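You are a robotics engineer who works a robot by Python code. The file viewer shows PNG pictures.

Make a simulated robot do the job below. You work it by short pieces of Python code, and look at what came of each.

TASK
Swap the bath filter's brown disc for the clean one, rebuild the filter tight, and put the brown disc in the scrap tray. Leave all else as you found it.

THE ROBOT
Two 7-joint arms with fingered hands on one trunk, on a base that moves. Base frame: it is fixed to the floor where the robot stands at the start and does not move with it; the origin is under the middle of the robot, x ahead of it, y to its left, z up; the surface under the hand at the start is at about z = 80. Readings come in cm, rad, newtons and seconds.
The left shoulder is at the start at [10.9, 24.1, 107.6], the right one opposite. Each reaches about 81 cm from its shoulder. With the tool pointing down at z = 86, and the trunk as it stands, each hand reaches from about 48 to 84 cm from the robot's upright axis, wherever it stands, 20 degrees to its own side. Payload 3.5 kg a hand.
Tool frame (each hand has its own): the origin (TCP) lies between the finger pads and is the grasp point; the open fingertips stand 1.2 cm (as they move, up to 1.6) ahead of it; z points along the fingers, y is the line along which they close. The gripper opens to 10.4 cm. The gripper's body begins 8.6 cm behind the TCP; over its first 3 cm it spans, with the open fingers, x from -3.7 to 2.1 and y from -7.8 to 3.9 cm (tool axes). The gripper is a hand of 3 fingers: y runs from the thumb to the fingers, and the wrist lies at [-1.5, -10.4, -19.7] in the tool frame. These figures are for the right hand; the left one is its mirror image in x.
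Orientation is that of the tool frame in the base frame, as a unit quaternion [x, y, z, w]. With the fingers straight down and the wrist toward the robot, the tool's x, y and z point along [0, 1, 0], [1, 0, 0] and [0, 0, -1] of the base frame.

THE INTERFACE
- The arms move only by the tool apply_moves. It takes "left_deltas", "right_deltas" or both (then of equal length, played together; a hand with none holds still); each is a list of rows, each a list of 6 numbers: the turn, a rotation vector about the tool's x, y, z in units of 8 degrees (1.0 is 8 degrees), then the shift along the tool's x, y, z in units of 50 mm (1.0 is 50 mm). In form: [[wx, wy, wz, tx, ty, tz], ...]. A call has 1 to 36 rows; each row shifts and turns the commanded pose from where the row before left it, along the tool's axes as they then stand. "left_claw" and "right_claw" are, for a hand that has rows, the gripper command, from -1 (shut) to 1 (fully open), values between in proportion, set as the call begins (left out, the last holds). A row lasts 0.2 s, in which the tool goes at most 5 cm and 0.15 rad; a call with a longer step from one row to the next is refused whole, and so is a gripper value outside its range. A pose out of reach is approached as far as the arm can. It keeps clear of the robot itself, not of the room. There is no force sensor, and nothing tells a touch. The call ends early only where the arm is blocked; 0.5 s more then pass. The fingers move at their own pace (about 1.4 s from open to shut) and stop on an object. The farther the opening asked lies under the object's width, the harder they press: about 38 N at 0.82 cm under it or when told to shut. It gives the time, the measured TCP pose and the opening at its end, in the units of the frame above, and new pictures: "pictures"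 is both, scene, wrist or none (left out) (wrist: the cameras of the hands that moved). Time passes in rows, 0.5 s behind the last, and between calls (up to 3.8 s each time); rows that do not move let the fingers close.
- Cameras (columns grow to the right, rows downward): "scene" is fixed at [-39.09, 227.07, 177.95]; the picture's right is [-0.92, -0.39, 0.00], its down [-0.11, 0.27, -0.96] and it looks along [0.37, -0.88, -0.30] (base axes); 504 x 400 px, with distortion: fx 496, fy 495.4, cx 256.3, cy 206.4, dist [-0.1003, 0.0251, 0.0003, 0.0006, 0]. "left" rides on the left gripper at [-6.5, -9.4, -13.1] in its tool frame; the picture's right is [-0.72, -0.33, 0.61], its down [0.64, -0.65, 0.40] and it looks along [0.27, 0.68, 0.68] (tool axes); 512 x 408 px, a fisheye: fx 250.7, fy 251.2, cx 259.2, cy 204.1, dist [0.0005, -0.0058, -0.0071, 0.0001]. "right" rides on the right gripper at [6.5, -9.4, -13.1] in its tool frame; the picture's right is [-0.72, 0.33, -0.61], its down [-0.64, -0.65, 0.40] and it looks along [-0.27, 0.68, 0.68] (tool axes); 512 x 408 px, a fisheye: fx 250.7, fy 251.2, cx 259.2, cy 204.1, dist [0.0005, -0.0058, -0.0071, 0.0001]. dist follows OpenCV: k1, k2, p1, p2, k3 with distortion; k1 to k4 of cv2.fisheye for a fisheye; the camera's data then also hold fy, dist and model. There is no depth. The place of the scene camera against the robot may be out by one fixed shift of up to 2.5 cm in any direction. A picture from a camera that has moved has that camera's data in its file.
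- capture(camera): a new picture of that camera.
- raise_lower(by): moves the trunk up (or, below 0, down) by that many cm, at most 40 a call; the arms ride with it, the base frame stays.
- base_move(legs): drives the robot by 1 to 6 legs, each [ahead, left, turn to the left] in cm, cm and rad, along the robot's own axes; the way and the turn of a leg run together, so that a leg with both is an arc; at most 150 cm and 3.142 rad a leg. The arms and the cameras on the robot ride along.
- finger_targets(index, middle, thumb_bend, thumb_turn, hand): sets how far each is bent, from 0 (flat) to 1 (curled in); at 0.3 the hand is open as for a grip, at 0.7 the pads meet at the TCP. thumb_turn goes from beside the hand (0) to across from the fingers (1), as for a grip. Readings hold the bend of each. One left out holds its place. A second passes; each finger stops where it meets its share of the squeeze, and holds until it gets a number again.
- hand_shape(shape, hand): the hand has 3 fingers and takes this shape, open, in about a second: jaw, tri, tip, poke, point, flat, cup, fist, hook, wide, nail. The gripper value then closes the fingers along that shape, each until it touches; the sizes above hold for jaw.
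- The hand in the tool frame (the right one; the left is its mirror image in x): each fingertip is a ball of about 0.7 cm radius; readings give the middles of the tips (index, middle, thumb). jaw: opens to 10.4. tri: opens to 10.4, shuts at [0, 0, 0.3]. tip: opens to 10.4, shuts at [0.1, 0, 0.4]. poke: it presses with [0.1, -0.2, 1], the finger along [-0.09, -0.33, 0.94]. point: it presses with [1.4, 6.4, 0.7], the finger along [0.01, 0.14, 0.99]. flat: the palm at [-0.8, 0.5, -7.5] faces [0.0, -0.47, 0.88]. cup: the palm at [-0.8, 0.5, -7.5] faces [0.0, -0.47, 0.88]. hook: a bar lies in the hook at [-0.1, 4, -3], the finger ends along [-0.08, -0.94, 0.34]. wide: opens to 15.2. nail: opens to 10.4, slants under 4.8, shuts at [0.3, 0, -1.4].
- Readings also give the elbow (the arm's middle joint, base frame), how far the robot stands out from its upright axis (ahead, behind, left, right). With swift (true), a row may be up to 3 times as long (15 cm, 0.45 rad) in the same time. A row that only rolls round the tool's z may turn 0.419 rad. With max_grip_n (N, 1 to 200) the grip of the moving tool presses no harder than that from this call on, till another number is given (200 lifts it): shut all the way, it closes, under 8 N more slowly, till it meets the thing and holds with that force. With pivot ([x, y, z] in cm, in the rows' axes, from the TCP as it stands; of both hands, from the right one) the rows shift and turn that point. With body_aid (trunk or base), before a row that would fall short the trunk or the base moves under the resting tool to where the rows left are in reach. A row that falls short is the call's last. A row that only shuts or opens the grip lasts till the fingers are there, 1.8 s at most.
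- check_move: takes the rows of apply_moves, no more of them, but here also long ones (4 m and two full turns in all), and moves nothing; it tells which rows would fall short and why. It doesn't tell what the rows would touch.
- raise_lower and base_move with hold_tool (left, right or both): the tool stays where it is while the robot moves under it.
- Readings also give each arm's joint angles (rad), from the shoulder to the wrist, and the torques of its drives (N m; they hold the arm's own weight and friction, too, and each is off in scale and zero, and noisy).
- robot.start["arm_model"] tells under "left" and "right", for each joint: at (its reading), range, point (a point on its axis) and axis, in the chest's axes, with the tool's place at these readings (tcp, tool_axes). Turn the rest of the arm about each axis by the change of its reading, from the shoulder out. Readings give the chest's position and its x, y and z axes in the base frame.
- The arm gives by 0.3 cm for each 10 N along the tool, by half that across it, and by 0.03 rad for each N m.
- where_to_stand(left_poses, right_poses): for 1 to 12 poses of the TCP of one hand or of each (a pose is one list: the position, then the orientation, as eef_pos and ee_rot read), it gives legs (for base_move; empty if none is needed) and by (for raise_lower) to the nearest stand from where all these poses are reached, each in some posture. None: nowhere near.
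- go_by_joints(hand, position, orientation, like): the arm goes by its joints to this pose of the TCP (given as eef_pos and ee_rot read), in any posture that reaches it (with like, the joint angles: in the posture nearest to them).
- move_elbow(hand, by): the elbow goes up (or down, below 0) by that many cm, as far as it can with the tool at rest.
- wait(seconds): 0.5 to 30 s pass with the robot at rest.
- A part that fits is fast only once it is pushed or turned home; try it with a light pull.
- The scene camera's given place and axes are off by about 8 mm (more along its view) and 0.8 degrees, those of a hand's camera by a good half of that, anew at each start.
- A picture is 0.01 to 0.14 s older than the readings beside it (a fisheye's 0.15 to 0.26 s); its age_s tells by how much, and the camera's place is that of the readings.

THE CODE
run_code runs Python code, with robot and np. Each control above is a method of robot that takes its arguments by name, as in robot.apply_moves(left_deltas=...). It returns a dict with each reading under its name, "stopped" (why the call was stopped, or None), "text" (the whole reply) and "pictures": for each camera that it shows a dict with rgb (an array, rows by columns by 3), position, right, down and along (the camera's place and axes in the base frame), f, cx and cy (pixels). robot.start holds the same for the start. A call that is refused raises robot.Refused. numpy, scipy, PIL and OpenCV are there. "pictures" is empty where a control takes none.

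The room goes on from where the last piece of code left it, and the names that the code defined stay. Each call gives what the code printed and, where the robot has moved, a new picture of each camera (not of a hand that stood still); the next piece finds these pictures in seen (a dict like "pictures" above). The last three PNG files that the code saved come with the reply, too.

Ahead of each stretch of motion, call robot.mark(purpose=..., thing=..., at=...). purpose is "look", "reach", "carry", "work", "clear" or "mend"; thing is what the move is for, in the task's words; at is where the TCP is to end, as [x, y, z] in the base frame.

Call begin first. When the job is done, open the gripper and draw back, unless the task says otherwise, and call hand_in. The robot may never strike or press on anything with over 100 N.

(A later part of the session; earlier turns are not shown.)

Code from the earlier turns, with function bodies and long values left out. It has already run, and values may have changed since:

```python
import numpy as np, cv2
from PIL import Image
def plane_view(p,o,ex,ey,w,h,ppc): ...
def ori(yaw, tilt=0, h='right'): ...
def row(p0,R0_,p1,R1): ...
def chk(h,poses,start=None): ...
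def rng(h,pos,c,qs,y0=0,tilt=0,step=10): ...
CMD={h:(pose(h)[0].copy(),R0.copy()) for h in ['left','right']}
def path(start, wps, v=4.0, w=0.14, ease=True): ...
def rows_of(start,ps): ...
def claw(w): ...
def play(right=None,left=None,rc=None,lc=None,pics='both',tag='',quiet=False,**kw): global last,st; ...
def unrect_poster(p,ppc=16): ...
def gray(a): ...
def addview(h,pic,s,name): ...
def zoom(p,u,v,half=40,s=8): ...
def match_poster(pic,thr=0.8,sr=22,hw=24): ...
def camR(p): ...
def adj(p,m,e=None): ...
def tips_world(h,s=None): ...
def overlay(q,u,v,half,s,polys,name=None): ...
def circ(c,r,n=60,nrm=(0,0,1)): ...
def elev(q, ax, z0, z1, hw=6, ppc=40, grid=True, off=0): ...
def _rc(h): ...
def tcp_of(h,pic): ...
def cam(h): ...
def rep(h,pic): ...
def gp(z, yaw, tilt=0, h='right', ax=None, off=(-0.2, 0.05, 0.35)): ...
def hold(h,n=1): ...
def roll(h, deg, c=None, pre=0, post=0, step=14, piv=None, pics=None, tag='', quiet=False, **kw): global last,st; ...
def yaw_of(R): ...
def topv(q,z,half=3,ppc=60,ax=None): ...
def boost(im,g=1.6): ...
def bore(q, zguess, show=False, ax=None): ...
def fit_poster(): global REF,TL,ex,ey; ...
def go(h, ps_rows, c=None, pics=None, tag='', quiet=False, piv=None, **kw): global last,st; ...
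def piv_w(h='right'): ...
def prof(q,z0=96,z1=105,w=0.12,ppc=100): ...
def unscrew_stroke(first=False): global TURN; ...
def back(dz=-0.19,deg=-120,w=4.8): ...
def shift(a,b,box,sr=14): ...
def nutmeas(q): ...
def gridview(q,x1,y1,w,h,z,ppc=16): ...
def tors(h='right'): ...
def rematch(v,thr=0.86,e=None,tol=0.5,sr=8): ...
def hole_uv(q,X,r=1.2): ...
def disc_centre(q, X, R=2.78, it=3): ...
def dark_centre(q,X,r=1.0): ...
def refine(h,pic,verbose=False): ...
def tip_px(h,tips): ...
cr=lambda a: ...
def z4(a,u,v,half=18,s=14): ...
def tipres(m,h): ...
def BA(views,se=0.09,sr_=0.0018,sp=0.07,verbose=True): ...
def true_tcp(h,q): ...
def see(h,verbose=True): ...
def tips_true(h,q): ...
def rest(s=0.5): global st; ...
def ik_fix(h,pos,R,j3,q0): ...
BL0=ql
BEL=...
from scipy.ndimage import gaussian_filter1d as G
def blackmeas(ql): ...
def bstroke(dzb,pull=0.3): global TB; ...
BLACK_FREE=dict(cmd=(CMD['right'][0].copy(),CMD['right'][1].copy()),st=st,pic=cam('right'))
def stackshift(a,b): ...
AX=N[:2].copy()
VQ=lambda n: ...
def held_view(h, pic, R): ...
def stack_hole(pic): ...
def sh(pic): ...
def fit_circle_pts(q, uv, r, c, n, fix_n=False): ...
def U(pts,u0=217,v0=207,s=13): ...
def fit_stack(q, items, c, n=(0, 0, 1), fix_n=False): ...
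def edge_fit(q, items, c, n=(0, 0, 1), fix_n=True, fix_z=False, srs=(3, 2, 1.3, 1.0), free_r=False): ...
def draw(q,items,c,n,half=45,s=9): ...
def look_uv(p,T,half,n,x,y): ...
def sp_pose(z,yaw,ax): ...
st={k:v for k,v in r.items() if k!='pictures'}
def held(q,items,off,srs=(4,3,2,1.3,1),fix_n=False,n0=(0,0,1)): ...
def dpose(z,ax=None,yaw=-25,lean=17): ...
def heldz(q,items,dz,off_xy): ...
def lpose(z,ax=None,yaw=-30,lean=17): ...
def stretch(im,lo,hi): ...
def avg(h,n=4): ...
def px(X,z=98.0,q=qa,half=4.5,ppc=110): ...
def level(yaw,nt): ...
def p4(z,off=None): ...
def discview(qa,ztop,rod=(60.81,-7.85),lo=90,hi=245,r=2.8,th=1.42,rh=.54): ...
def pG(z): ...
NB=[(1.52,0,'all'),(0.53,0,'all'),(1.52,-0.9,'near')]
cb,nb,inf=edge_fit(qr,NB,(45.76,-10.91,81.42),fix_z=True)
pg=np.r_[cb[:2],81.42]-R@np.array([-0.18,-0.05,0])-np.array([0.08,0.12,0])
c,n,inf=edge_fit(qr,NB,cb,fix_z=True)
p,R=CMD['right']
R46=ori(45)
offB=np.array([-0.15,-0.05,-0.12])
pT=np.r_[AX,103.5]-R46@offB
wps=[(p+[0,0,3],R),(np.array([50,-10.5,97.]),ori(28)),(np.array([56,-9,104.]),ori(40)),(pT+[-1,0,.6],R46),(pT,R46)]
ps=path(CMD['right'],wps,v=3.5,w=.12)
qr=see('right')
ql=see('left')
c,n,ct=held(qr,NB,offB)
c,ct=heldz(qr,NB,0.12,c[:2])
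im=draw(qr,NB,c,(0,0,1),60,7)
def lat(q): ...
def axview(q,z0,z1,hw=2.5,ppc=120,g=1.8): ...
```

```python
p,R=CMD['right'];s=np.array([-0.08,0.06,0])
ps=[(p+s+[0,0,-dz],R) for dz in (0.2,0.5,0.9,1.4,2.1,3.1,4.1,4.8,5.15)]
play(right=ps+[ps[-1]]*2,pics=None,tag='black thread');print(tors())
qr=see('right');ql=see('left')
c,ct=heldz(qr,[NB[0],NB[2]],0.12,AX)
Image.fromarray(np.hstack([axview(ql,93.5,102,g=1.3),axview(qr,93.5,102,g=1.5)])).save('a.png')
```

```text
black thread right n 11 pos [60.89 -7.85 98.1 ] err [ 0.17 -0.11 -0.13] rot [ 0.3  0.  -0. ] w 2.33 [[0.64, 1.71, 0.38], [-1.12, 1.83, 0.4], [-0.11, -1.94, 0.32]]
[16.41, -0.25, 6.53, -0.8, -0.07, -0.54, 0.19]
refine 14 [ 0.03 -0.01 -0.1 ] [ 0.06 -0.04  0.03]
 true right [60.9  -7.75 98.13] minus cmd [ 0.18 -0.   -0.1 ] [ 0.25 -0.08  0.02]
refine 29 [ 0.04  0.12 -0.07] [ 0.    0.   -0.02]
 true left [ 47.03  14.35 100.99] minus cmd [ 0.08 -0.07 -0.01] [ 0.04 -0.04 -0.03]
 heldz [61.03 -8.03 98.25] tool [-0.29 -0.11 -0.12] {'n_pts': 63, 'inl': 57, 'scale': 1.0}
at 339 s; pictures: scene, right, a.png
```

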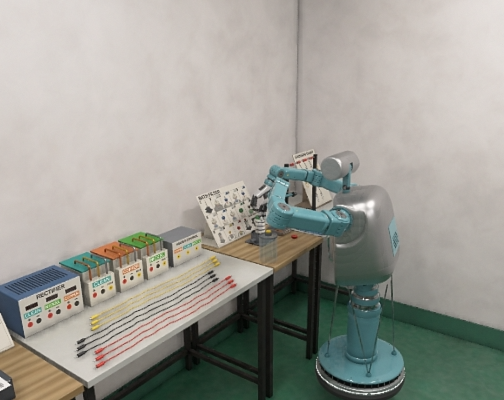

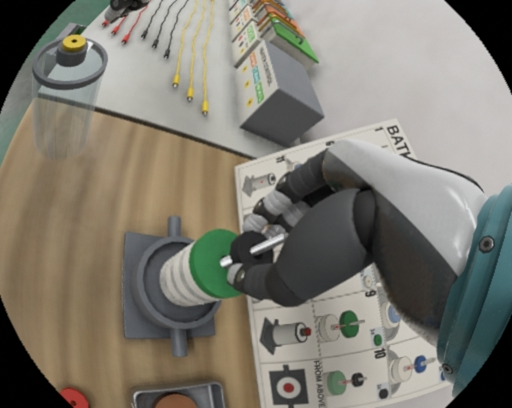

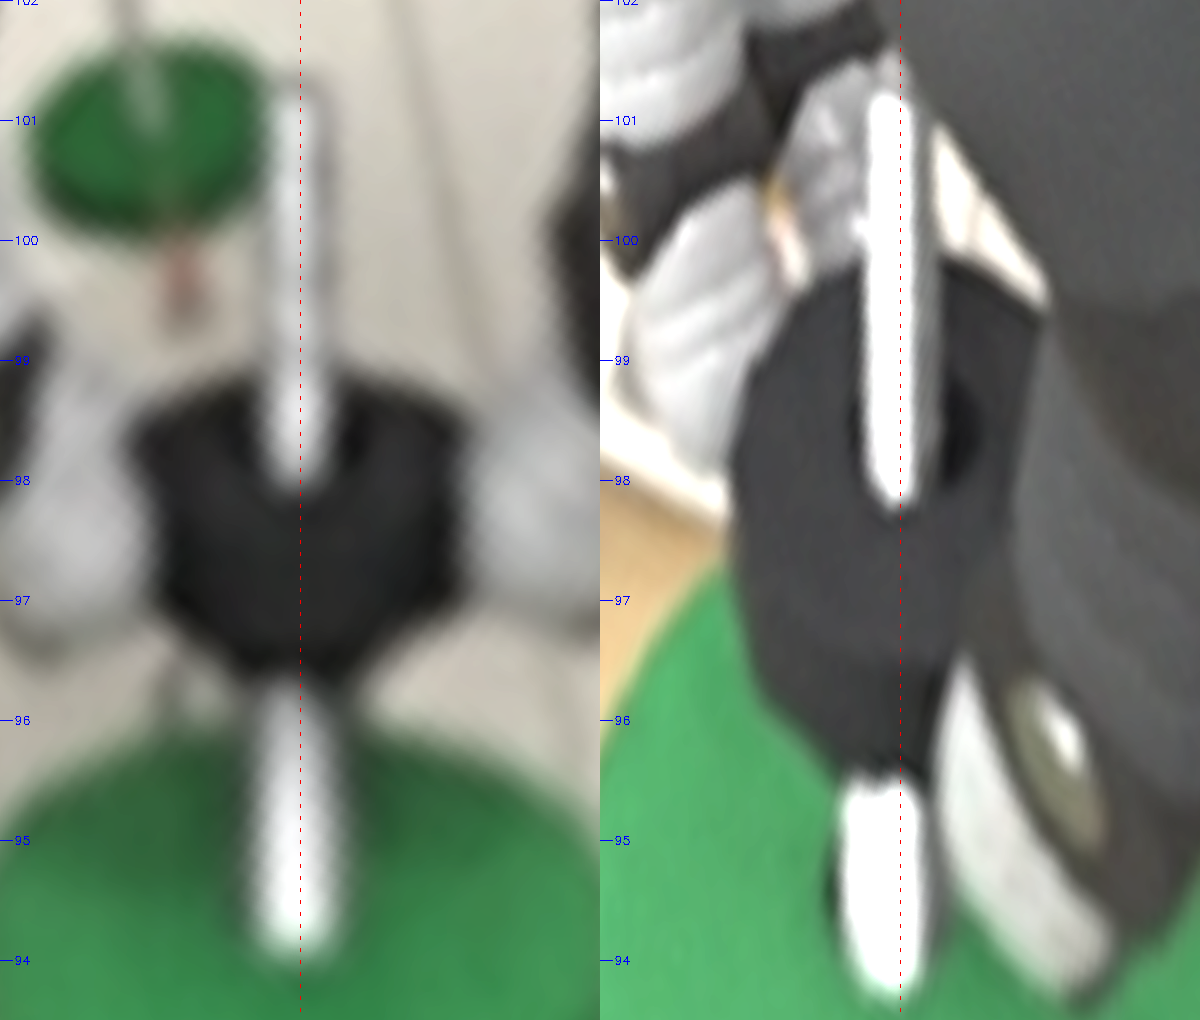

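```python
p,R=CMD['right'];s=np.array([-0.06,0.09,0])
ps=[(p+s+[0,0,-dz],R) for dz in (0.05,0.2,0.4,0.6,0.8)]
play(right=ps+[ps[-1]]*2,pics=None,tag='black step');print(tors())
qr=see('right');ql=see('left')
Image.fromarray(np.hstack([axview(ql,93.5,100,g=1.3),axview(qr,93.5,100,g=1.5)])).save('a.png')
print(blackmeas(ql))
```

```text
black step right n 7 pos [60.71 -7.67 97.38] err [ 0.05 -0.02 -0.05] rot [ 0.3  0.  -0. ] w 2.32 [[0.64, 1.71, 0.38], [-1.12, 1.83, 0.4], [-0.11, -1.94, 0.32]]
[16.56, -0.08, 6.65, -0.61, 0.06, -0.63, 0.19]
refine 14 [ 0.11  0.08 -0.05] [ 0.03 -0.06  0.14]
 true right [60.84 -7.55 97.29] minus cmd [ 0.17  0.1  -0.14] [ 0.23 -0.02 -0.  ]
refine 29 [ 0.04  0.13 -0.08] [ 0.  0. -0.]
 true left [ 47.03  14.35 100.98] minus cmd [ 0.08 -0.07 -0.02] [ 0.04 -0.04 -0.02]
(97.96, 91.6, 6.36)
at 341 s; pictures: scene, right, a.png
```

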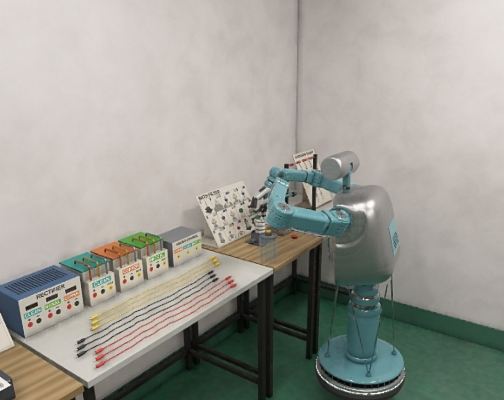

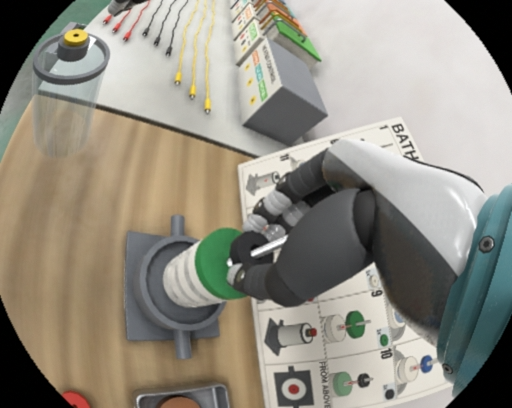

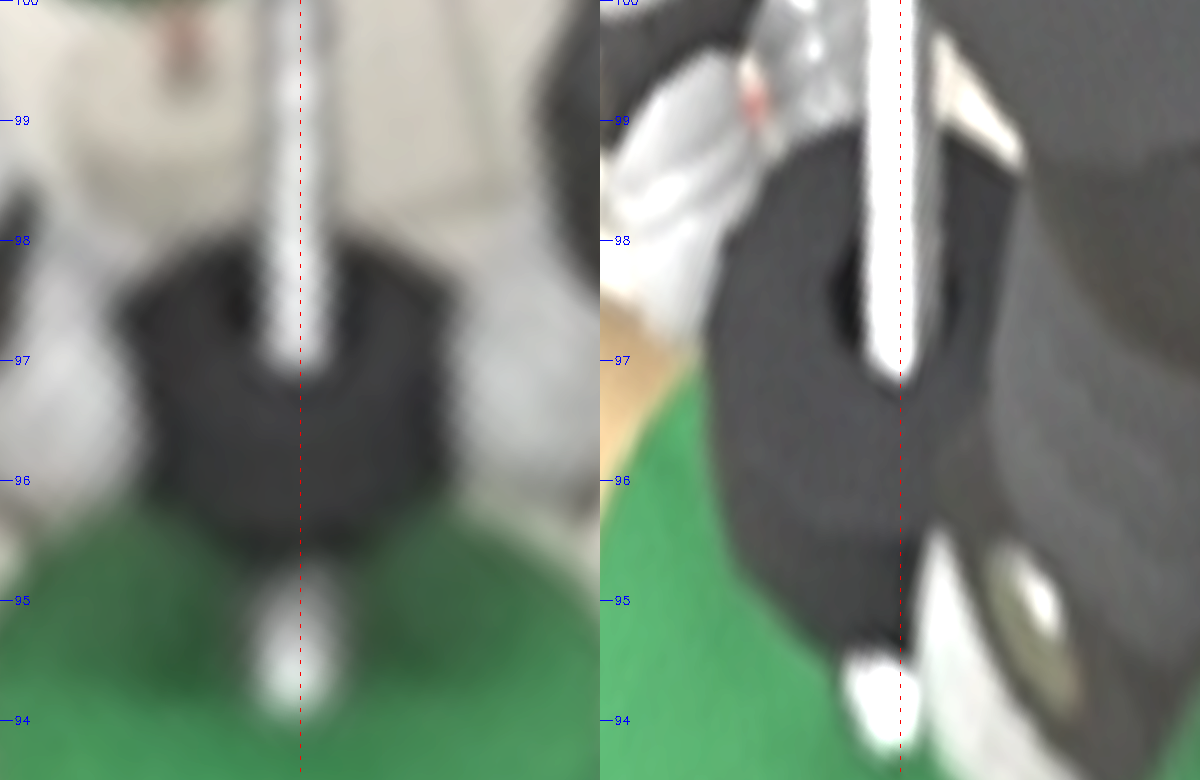

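```python
p,R=CMD['right'];s=np.array([0.0,-0.05,0])
ps=[(p+s+[0,0,-dz],R) for dz in (0.3,0.6,0.8,0.95)]
play(right=ps+[ps[-1]]*2,pics=None,tag='black on thread');print(tors())
qr=see('right');ql=see('left')
Image.fromarray(np.hstack([axview(ql,93.5,100,g=1.3),axview(qr,93.5,100,g=1.5)])).save('a.png')
print(blackmeas(ql))
print([blackmeas(q) for q in BEL])
```

```text
black on thread right n 6 pos [60.74 -7.71 96.55] err [ 0.08 -0.01  0.07] rot [ 0.4 -0.2 -0. ] w 2.32 [[0.64, 1.71, 0.38], [-1.12, 1.83, 0.4], [-0.11, -1.94, 0.32]]
[14.33, 0.08, 5.1, -0.57, 0.25, -0.26, 0.15]
refine 13 [ 0.03  0.09 -0.01] [-0.02 -0.01  0.13]
 true right [60.83 -7.61 96.53] minus cmd [0.16 0.09 0.05] [ 0.34 -0.24  0.06]
refine 28 [ 0.04  0.14 -0.06] [ 0.01 -0.02 -0.04]
 true left [ 47.01  14.37 101.  ] minus cmd [ 0.06 -0.05  0.  ] [ 0.04 -0.07 -0.06]
(97.3, 91.56, 5.73)
[(96.82, 91.7, 5.11), (96.86, 91.72, 5.14), (96.94, 91.7, 5.23), (96.98, 91.7, 5.28), (97.04, 91.72, 5.31), (97.08, 91.72, 5.37), (97.12, 91.7, 5.41), (97.22, 91.72, 5.49), (97.24, 91.72, 5.53), (97.82, 91.72, 6.09)]
at 342 s; pictures: scene, right, a.png
```

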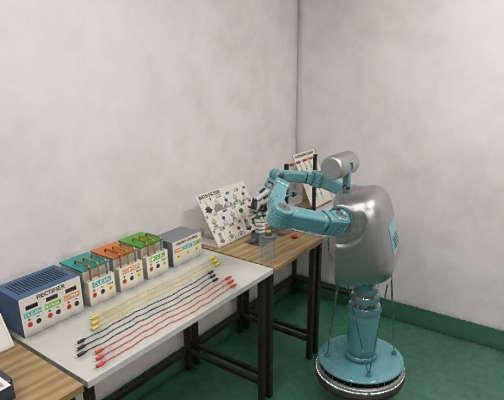

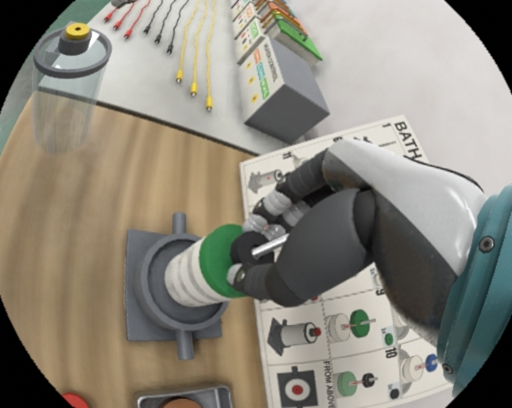

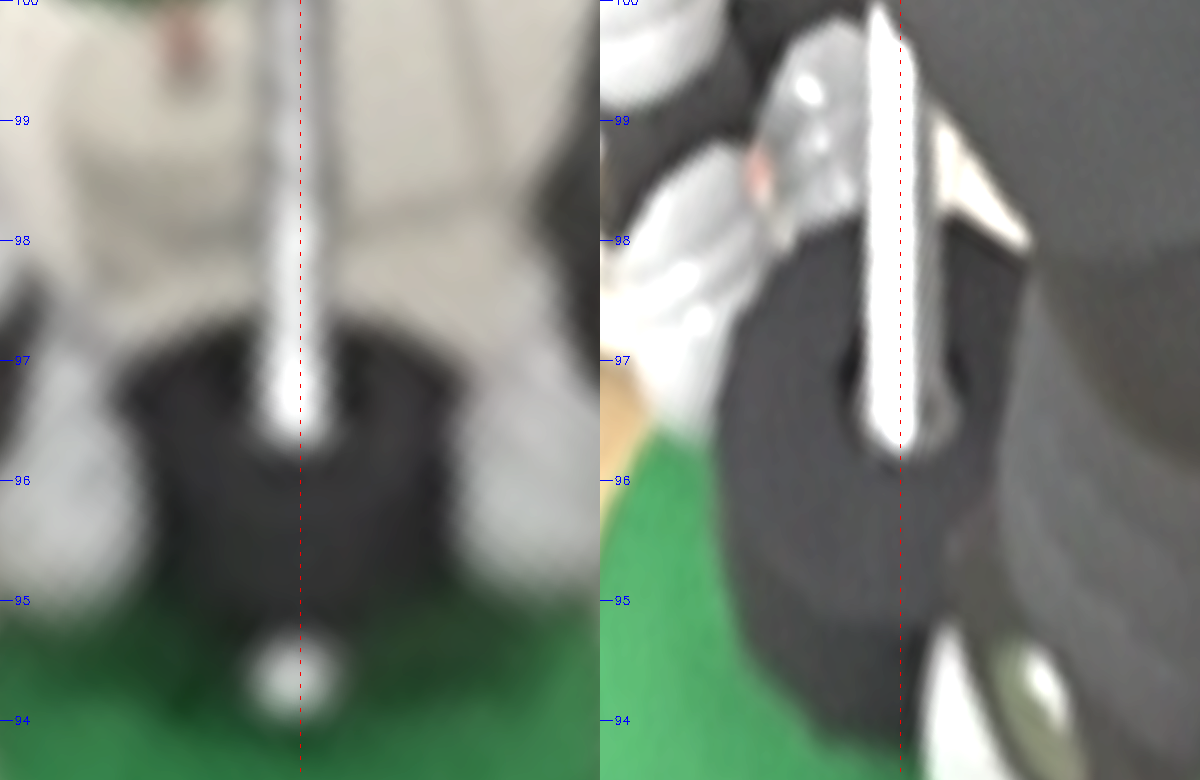

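```python
OFF=np.array([-0.24,-0.06,0.35])
print(piv_w(),BLACK_FREE['cmd'][0] if 'cmd' in BLACK_FREE else None)
robot.mark(purpose='work',thing='black nut, screw it down',at=[60.85,-7.94,96.0])
go('right',[('z',-0.05),('r',(-136,21)),('w',1)],tag='black in 1');TBI=136
print(tors())
ql=refine('left',cam('left'));print(blackmeas(ql));qr=see('right')
Image.fromarray(np.hstack([axview(ql,93.5,100,g=1.3),axview(qr,93.5,100,g=1.5)])).save('a.png')
```

```text
[60.79136141 -7.91552421 96.13      ] [60.80198566 -7.93518714 96.8       ]
black in 1 right yaw -91.3 pos [61.07 -7.92 96.56] err [0.04 0.06 0.13] rot [ 0.2 -0.  -0.3] w 2.32 [[0.58, 1.69, 0.46], [-1.05, 1.79, 0.25], [0.06, -2.04, 0.3]]
[14.37, 3.0, 1.96, -1.37, 0.47, 0.79, -0.05]
(97.26, 91.6, 5.66)
refine 18 [ 0.02 -0.19 -0.04] [ 0.07 -0.08 -0.03]
 true right [61.14 -8.11 96.55] minus cmd [ 0.1  -0.13  0.12] [ 0.19 -0.04 -0.2 ]
at 344 s; pictures: scene, right, a.png
```

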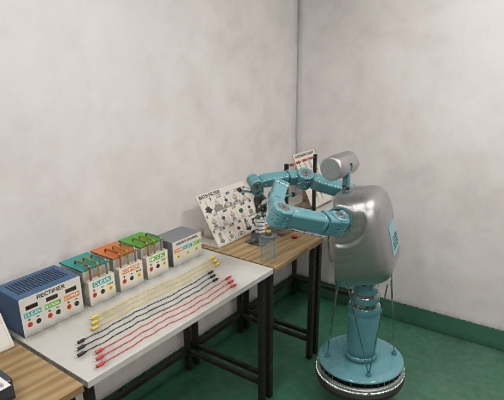

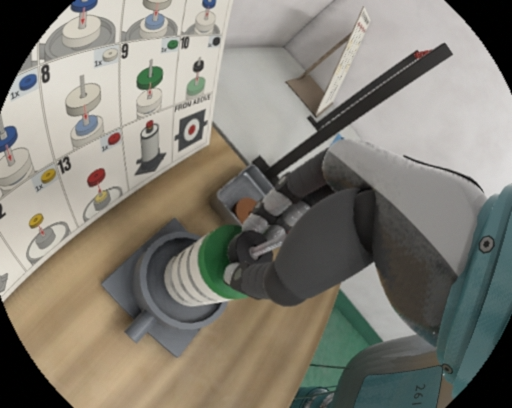

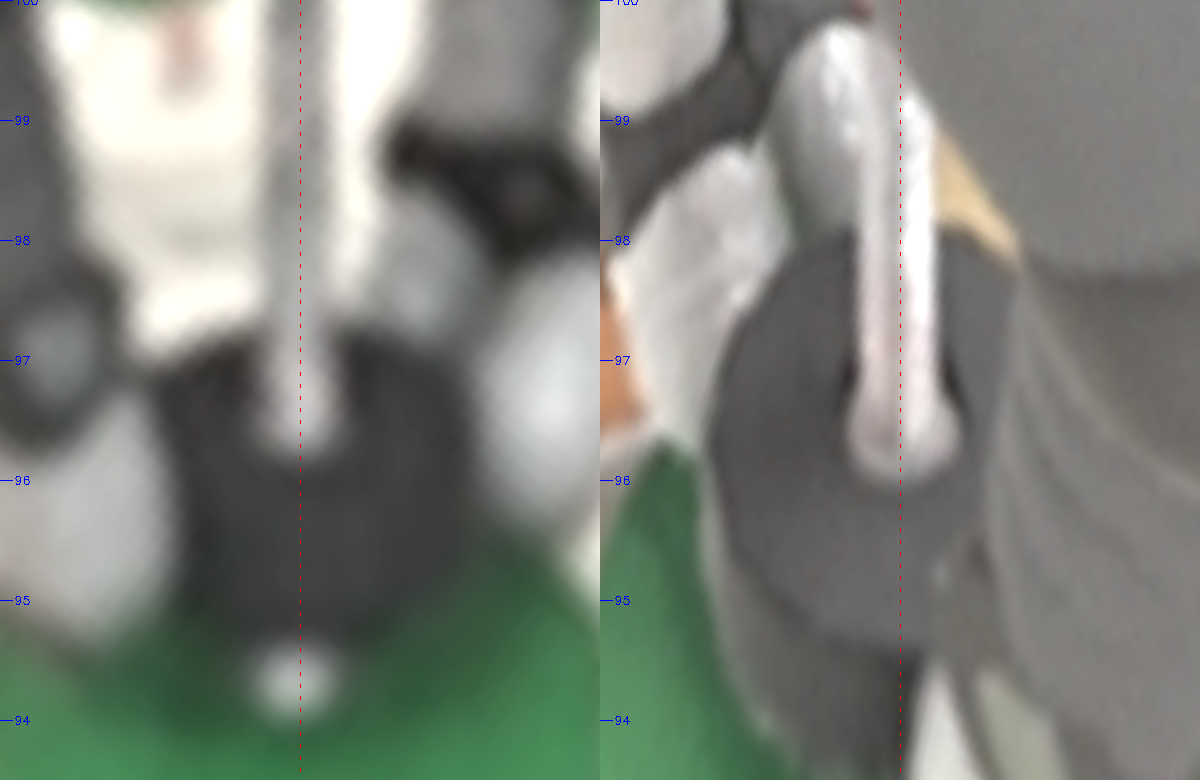

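```python
BIN=[]
def bin_stroke(up=0.06,down=0.12,deg=136,grip=None):
    global TBI
    go('right',[('w',1),('z',up),('r',(deg,23))],c=claw(4.5),tag='back',quiet=True)
    kw={} if grip is None else {'max_grip_n':grip}
    go('right',[('w',1),('z',-down),('r',(-deg,22))],c=-1,tag='black in',**kw);TBI+=deg
    ql=refine('left',cam('left'),False);BIN.append(ql);m=blackmeas(ql);print('  ',TBI,m,tors(),st['clock'])
    ok=abs(st['right_fingertips'][2][0])<0.5 and st['right_width']>1.9
    return m,ok
m,ok=bin_stroke(up=0.18)
for i in range(2):
    if ok: m,ok=bin_stroke()
qr=see('right')
Image.fromarray(np.hstack([axview(BIN[-1],93.5,100,g=1.3),axview(qr,93.5,100,g=1.5)])).save('a.png')
```

```text
black in right yaw -91.4 pos [61.13 -7.96 96.52] err [0.1  0.02 0.03] rot [-0.1 -0.2 -0.4] w 2.35 [[0.62, 1.8, 0.3], [-1.09, 1.69, 0.43], [0.16, -2.04, 0.34]]
   272 (97.16, 91.58, 5.58) [17.95, 4.36, 1.27, -2.3, -0.95, 1.35, 0.02] 350.9
black in right yaw -91.3 pos [61.19 -8.13 96.37] err [ 0.16 -0.15 -0.06] rot [-0.  -0.1 -0.3] w 2.46 [[0.75, 1.64, 0.32], [-1.11, 1.88, 0.26], [0.27, -2.11, 0.36]]
   408 (97.14, 91.58, 5.56) [15.18, 3.91, 1.74, -1.24, 0.38, 1.39, -0.07] 357.8
black in right yaw -91.5 pos [61.16 -8.04 96.36] err [ 0.13 -0.06 -0.01] rot [-0.3 -0.1 -0.5] w 2.27 [[0.74, 1.65, 0.42], [-1.12, 1.76, 0.42], [0.2, -2.08, 0.27]]
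   544 (97.12, 91.58, 5.55) [17.76, 3.51, 1.99, -1.75, 0.06, 1.2, 0.04] 365.0
refine 18 [-0.05 -0.03  0.09] [0.14 0.15 0.54]
 true right [61.12 -8.03 96.33] minus cmd [ 0.09 -0.05 -0.04] [-0.05  0.04  0.15]
at 365 s; pictures: scene, a.png
```

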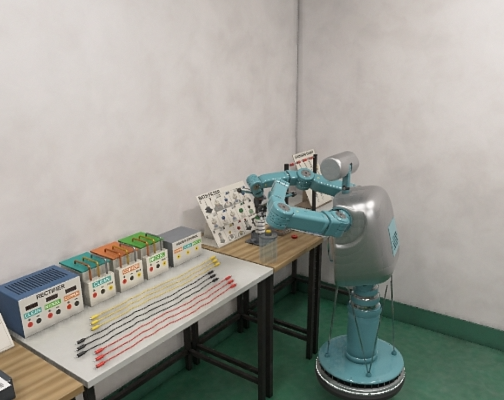

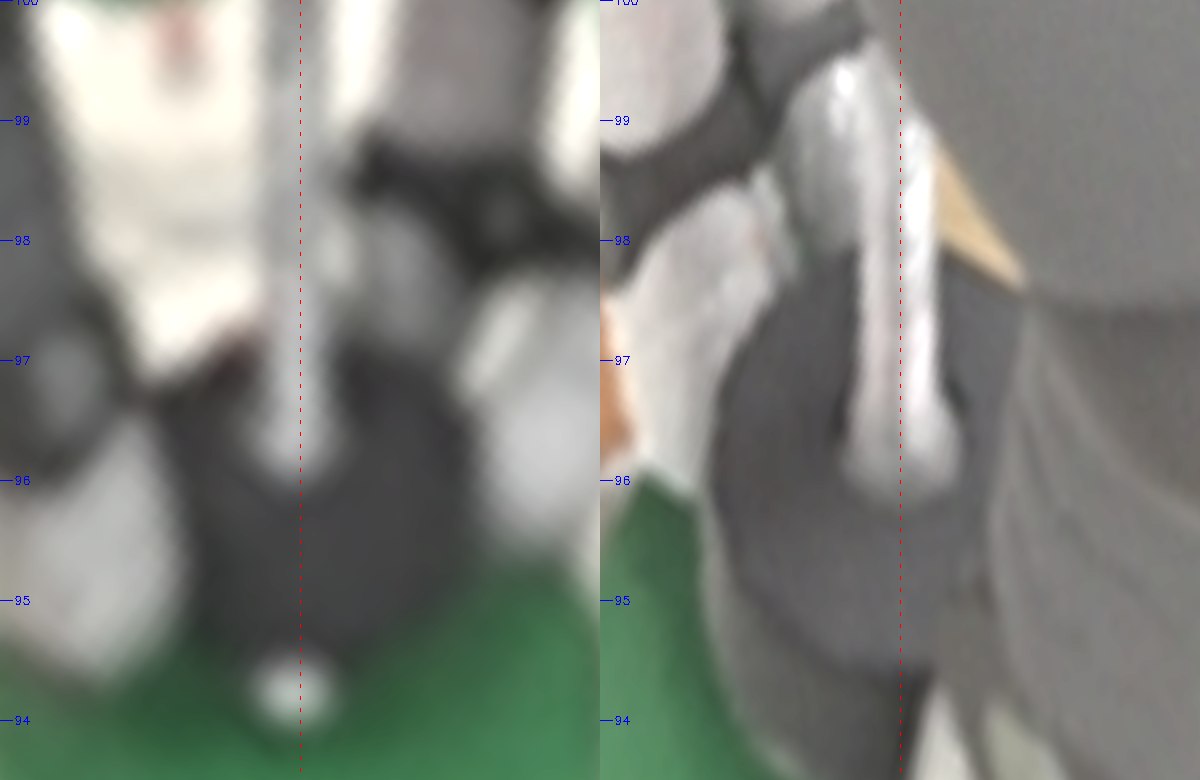

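```python
def blackmeas(ql):
    im=gray(elev(ql,AX,90,100,2,100,grid=False));z=100-(np.arange(1000)+.5)/100
    a=im[:,95:120].mean(1);m=(z>96.0)&(z<97.6);top=z[m][np.argmin(G(a,8,order=1)[m])]
    rgb=elev(ql,AX,90,100,2,100,grid=False).astype(float);gg=rgb[...,1]-(rgb[...,0]+rgb[...,2])/2
    b=gg[:,110:150].mean(1)+gg[:,250:290].mean(1);m=(z>93.6)&(z<95.3);nb=z[m][np.argmax(G(b,10,order=1)[m])]
    return float(round(top,2)),float(round(nb,2))
print('seated',blackmeas(BL0));print([blackmeas(q) for q in BEL]);print([blackmeas(q) for q in BIN])
for i in range(4):
    if ok: m,ok=bin_stroke()
qr=see('right')
Image.fromarray(np.hstack([axview(BIN[-1],93,100,g=1.3),axview(BL0,93,100,g=1.3),axview(qr,93,100,g=1.5)])).save('a.png')
```

```text
seated (96.64, 94.14)
[(96.92, 94.24), (96.88, 94.26), (96.9, 94.34), (96.96, 94.36), (97.0, 94.36), (97.02, 94.02), (97.12, 94.26), (97.18, 94.04), (97.2, 94.16), (97.6, 94.26)]
[(97.12, 93.92), (97.06, 94.56), (97.0, 94.58)]
black in right yaw -91.1 pos [61.22 -8.01 96.21] err [ 0.19 -0.03 -0.1 ] rot [-0.  -0.2 -0.1] w 2.27 [[0.68, 1.68, 0.37], [-1.17, 1.77, 0.43], [0.1, -2.0, 0.34]]
   680 (96.94, 94.46) [15.57, 3.24, 1.28, -1.5, 0.99, 2.13, -0.31] 371.4
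black in right yaw -91.3 pos [61.22 -8.   96.33] err [ 0.19 -0.02  0.08] rot [-0.1 -0.3 -0.3] w 2.37 [[0.67, 1.83, 0.27], [-1.16, 1.86, 0.32], [0.18, -2.06, 0.3]]
   816 (96.86, 94.4) [15.68, 4.88, 0.79, -1.64, -0.26, 1.37, 0.04] 378.2
black in right yaw -91.4 pos [61.28 -8.13 96.21] err [ 0.25 -0.15  0.02] rot [-0.1 -0.7 -0.4] w 2.19 [[0.58, 1.61, 0.38], [-1.13, 1.78, 0.44], [0.35, -2.16, 0.27]]
   952 (96.82, 94.38) [15.21, 3.03, 1.31, -1.43, 0.9, 2.37, -0.32] 384.7
black in right yaw -91.0 pos [61.16 -7.92 96.03] err [ 0.13  0.06 -0.1 ] rot [-0.  -0.2 -0. ] w 2.29 [[0.68, 1.88, 0.33], [-1.17, 2.0, 0.43], [0.12, -1.99, 0.36]]
   1088 (96.78, 94.34) [15.65, 4.8, 0.65, -2.01, -0.53, 1.51, -0.03] 392.0
refine 18 [ 0.01 -0.13  0.08] [ 0.1  -0.13  0.12]
 true right [61.19 -8.   96.19] minus cmd [ 0.16 -0.02  0.06] [ 0.24 -0.23  0.09]
at 392 s; pictures: scene, a.png
```

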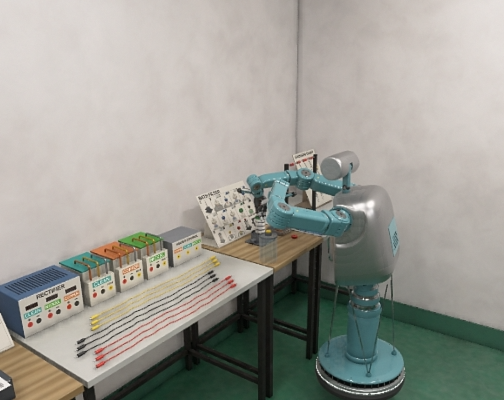

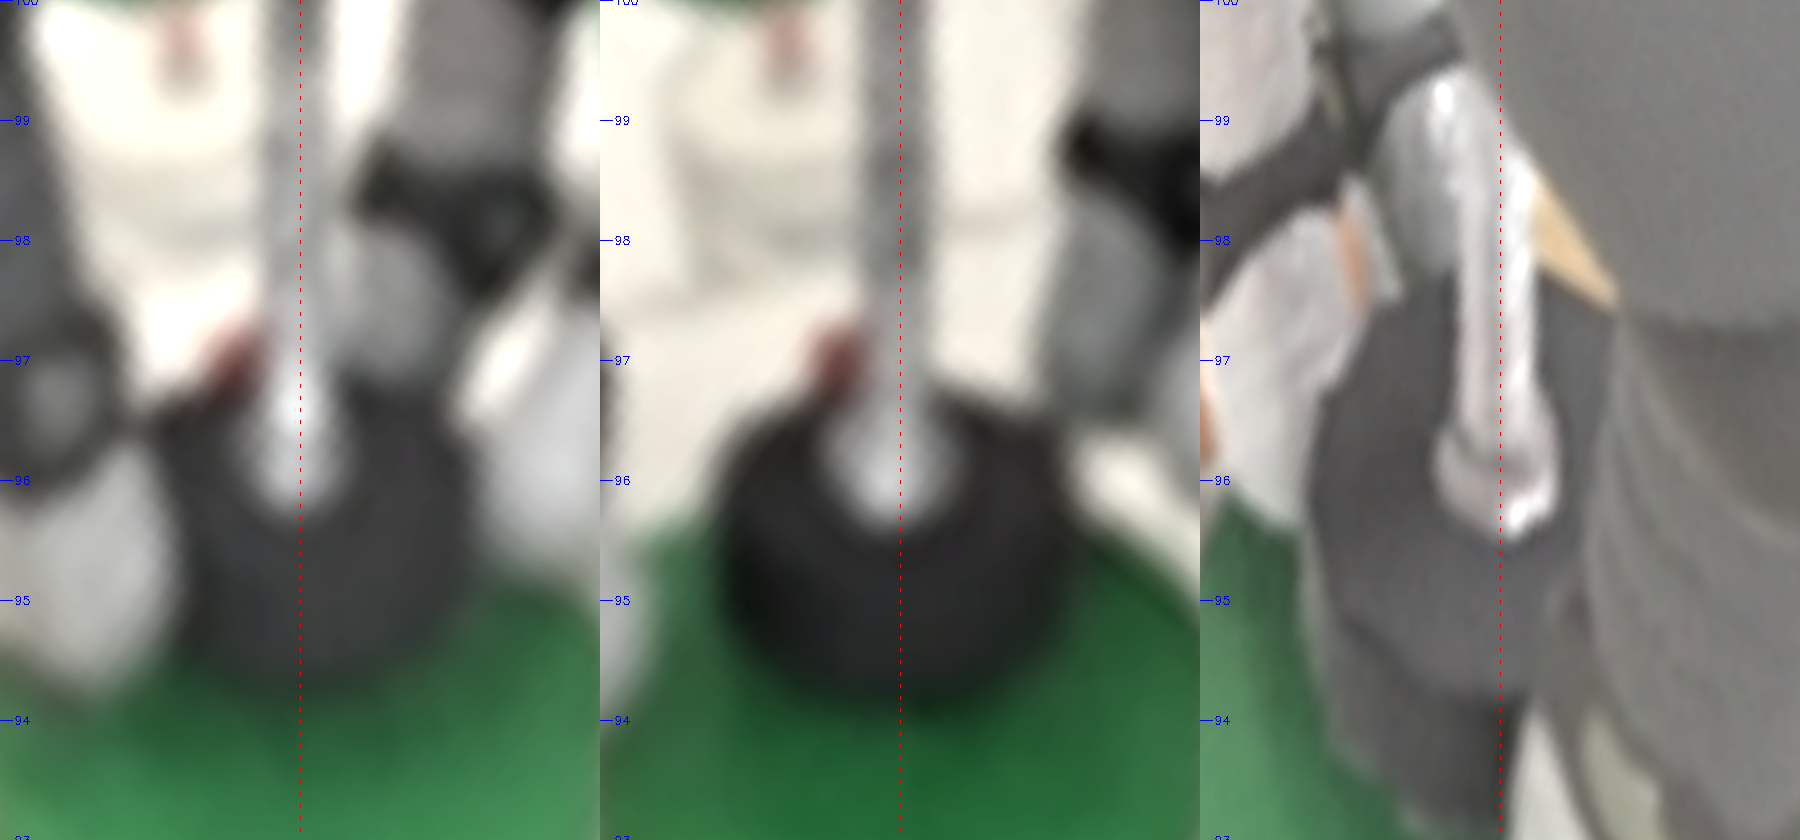

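```python
for i in range(2):
    if ok: m,ok=bin_stroke()
qr=see('right')
Image.fromarray(np.hstack([axview(BIN[-1],93,100,g=1.3),axview(BL0,93,100,g=1.3),axview(qr,93,100,g=1.5)])).save('a.png')
```

```text
black in right yaw -90.8 pos [61.39 -8.03 95.97] err [ 0.36 -0.05 -0.1 ] rot [ 0.1 -0.   0.2] w 2.26 [[0.57, 1.61, 0.39], [-1.1, 1.79, 0.34], [0.15, -2.13, 0.25]]
   1224 (96.74, 94.24) [14.83, 2.8, 1.54, -1.52, 0.66, 1.66, -0.27] 398.8
black in right yaw -91.4 pos [61.28 -8.22 95.97] err [ 0.25 -0.24 -0.04] rot [-0.1 -0.3 -0.4] w 2.27 [[0.75, 1.65, 0.23], [-1.15, 1.8, 0.45], [0.03, -2.12, 0.27]]
   1360 (96.64, 94.14) [17.47, 3.68, 1.53, -1.96, 0.06, 1.53, -0.02] 405.2
refine 3 [ 0.2   0.36 -0.1 ] [-0.04  0.09  0.21]
 true right [61.43 -7.62 95.84] minus cmd [ 0.4   0.36 -0.17] [-0.01 -0.21 -0.22]
at 405 s; pictures: scene, a.png
```

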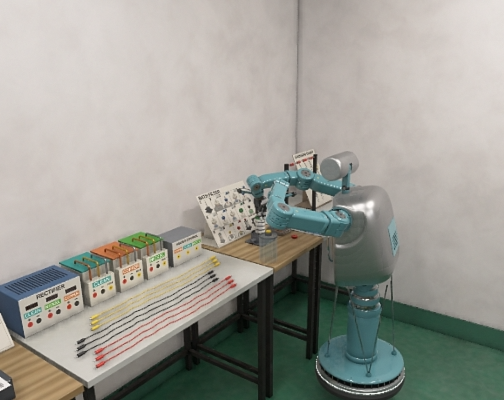

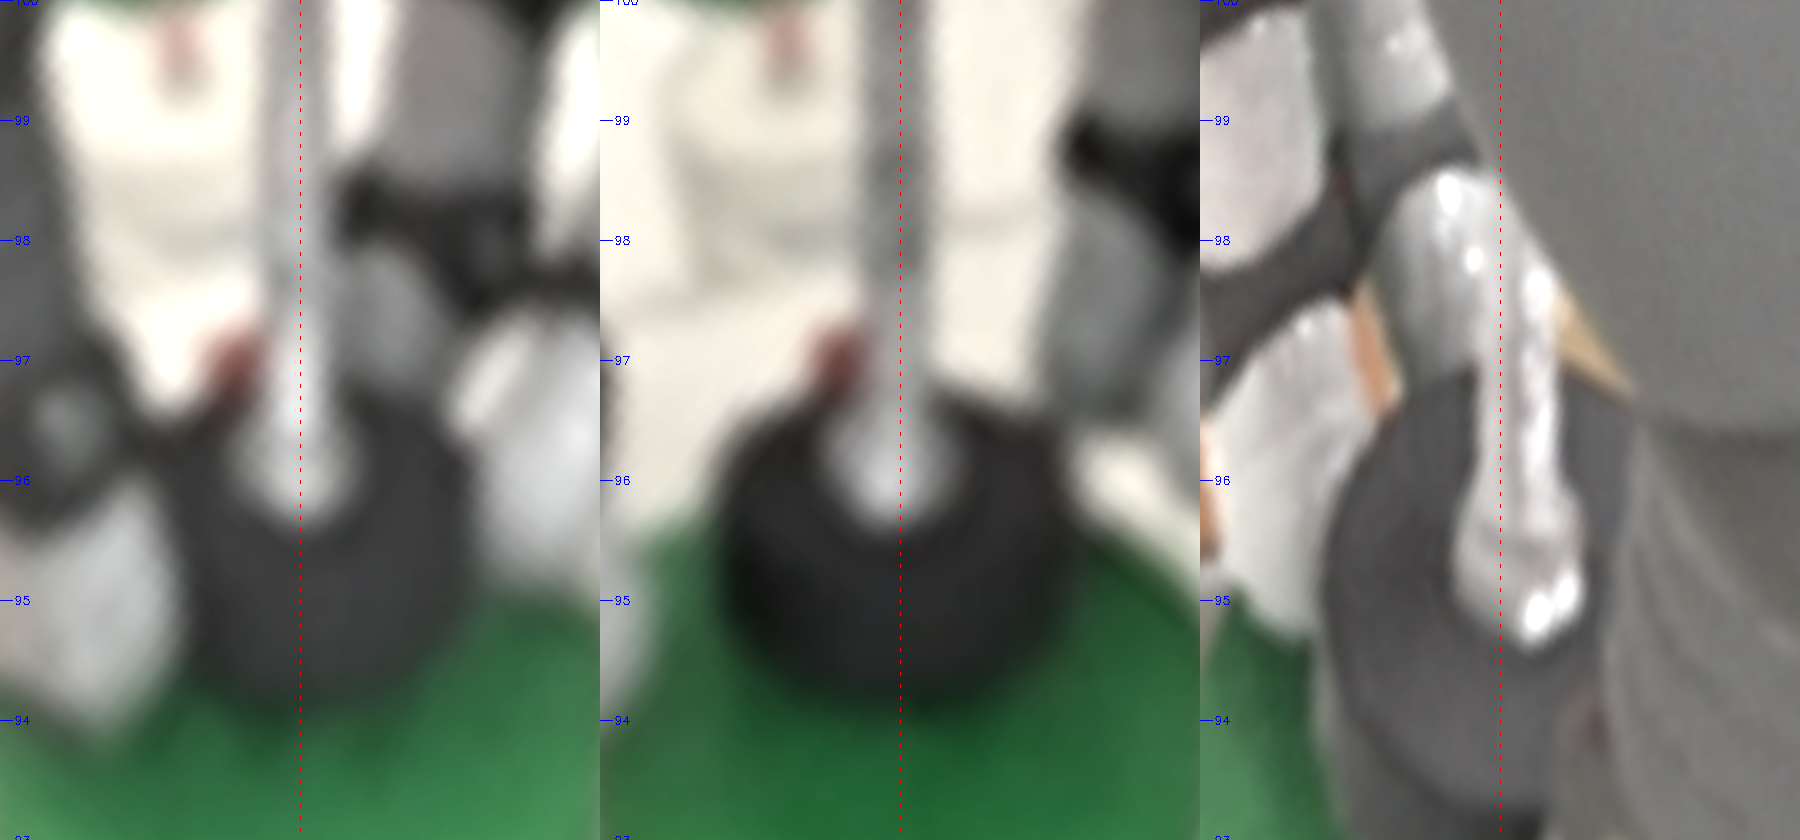

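```python
def toolview(q,zt,cx=-0.28,cy=-0.1,half=2.3,ppc=130):
    # plane z=zt of the tool frame; image up = tool +y, right = tool -x (as seen from above)
    Rc=np.stack([q['right'],q['down'],q['along']],1)
    tr=np.array([[-0.72,0.33,-0.61],[-0.64,-0.65,0.40],[-0.27,0.68,0.68]]).T
    U,_,Vt=np.linalg.svd(tr);tr=U@Vt;R=Rc@tr.T;p=np.array(q['position'])-R@np.array([6.5,-9.4,-13.1])
    return plane_view(q,p+R@np.array([cx+half,cy+half,zt]),-R[:,0],-R[:,1],2*half,2*half,ppc)
def avgcam(h,n=3):
    q=dict(cam(h));acc=q['rgb'].astype(float)
    for i in range(n-1): acc+=cam(h)['rgb']
    q['rgb']=(acc/n).round().astype(np.uint8);return q
go('right',[('w',1),('z',0.08),('r',(136,23))],c=claw(4.5),tag='back',quiet=True)
go('right',[('w',1),('z',-0.08),('w',1)],c=-1,tag='grip',max_grip_n=25);print(tors())
SEG=[avgcam('right')]
for i in range(4):
    go('right',[('r',(-22,11)),('w',1)],tag='tighten');TBI+=22;print('  ',TBI,tors())
    SEG.append(avgcam('right'))
    if abs(st['right_fingertips'][2][0])>0.45 or st['right_width']<1.95: break
Image.fromarray(np.hstack([stretch(toolview(q,-0.15,ppc=80),10,110) for q in SEG])).save('a.png')
ql=refine('left',cam('left'),False);print(blackmeas(ql))
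```

```text
grip right yaw 44.8 pos [60.59 -7.7  96.03] err [-0.07  0.    0.02] rot [ 0.3 -0.2 -0.2] w 2.55 [[0.63, 1.75, 0.34], [-1.2, 1.98, 0.44], [0.15, -1.83, 0.14]]
[16.11, 1.14, 6.56, -1.62, -0.37, -0.49, 0.09]
tighten right yaw 22.8 pos [60.67 -7.66 95.98] err [-0.08  0.01 -0.03] rot [ 0.3 -0.  -0.2] w 2.28 [[0.54, 1.75, 0.32], [-1.1, 1.93, 0.41], [0.13, -1.79, 0.16]]
   1382 [16.03, 1.86, 5.23, -2.28, -1.11, 0.13, 0.02]
tighten right yaw 1.3 pos [60.88 -7.6  96.05] err [0.03 0.07 0.04] rot [ 0.4 -0.4  0.3] w 2.26 [[0.63, 1.66, 0.4], [-1.1, 1.93, 0.41], [0.1, -1.78, 0.27]]
   1404 [15.84, 3.49, 3.71, -2.45, -1.32, 0.84, -0.04]
tighten right yaw -20.9 pos [61.   -7.63 95.91] err [ 0.07  0.08 -0.1 ] rot [ 0.5 -0.5  0.1] w 2.21 [[0.66, 1.68, 0.34], [-1.04, 1.94, 0.4], [0.22, -1.89, 0.29]]
   1426 [15.63, 4.63, 2.75, -2.56, -1.2, 1.19, -0.13]
tighten right yaw -43.1 pos [61.15 -7.59 96.07] err [0.15 0.19 0.06] rot [ 0.2 -0.3 -0.1] w 2.19 [[0.66, 1.68, 0.34], [-1.04, 1.94, 0.4], [0.17, -1.81, 0.26]]
   1448 [16.48, 5.59, 2.98, -2.27, -0.87, 1.26, -0.07]
(96.98, 93.6)
at 414 s; pictures: scene, right, a.png
```

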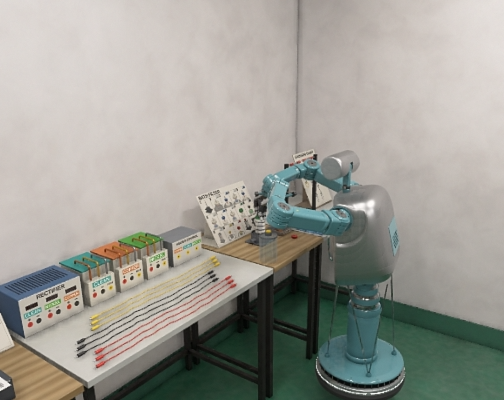

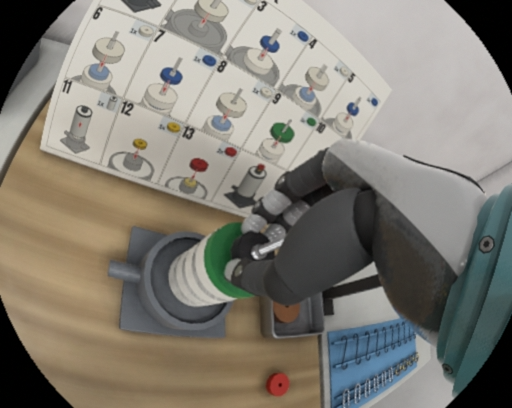

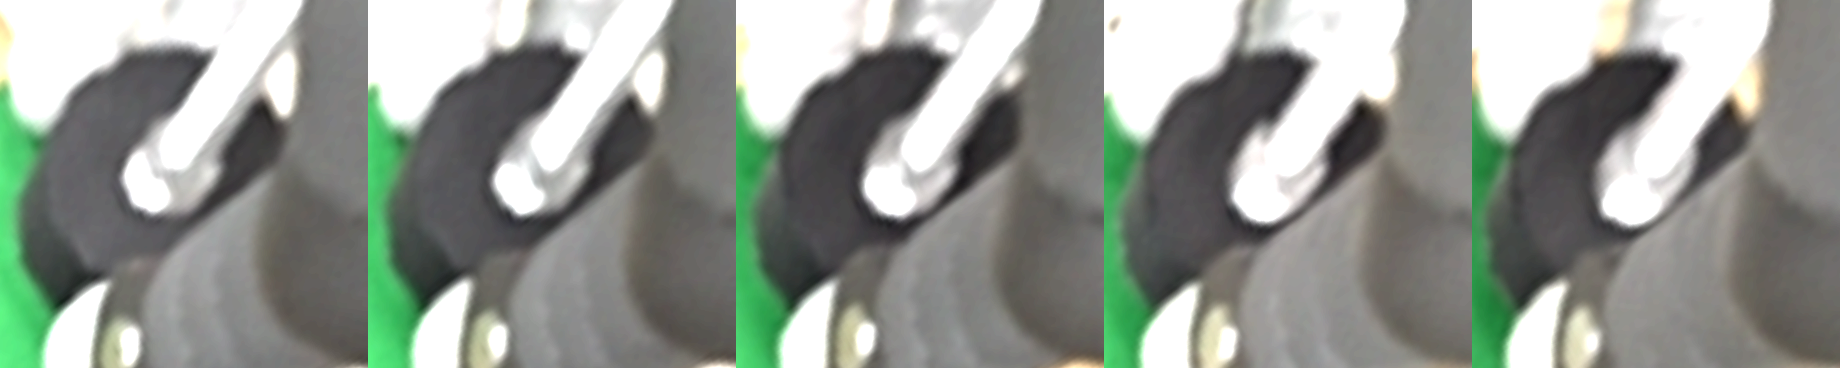

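```python
SEG=SEG[-1:]
for i in range(2):
    go('right',[('r',(-24,12)),('w',1)],tag='tighten');TBI+=24;print('  ',TBI,tors())
    SEG.append(avgcam('right'))
    if abs(st['right_fingertips'][2][0])>0.45 or st['right_width']<1.95: break
Image.fromarray(np.hstack([stretch(toolview(q,-0.15,ppc=110),10,130) for q in SEG])).save('a.png')
ql=refine('left',cam('left'),False);print(blackmeas(ql))
Image.fromarray(np.hstack([axview(ql,93,100,g=1.3),axview(BL0,93,100,g=1.3)])).save('b.png')
```

```text
tighten right yaw -67.0 pos [61.29 -7.81 96.03] err [0.25 0.07 0.02] rot [ 0.1 -0.3 -0. ] w 2.18 [[0.66, 1.68, 0.34], [-1.04, 1.94, 0.4], [0.23, -1.94, 0.3]]
   1472 [16.71, 4.87, 2.23, -1.98, -0.14, 1.86, -0.1]
tighten right yaw -91.1 pos [61.4  -8.07 95.92] err [ 0.37 -0.09 -0.09] rot [-0.1 -0.5 -0.1] w 2.14 [[0.58, 1.54, 0.32], [-1.04, 1.94, 0.4], [0.23, -1.94, 0.3]]
   1496 [16.96, 4.81, 1.55, -1.52, 0.05, 1.96, -0.16]
(96.62, 94.1)
at 416 s; pictures: scene, right, a.png, b.png
```

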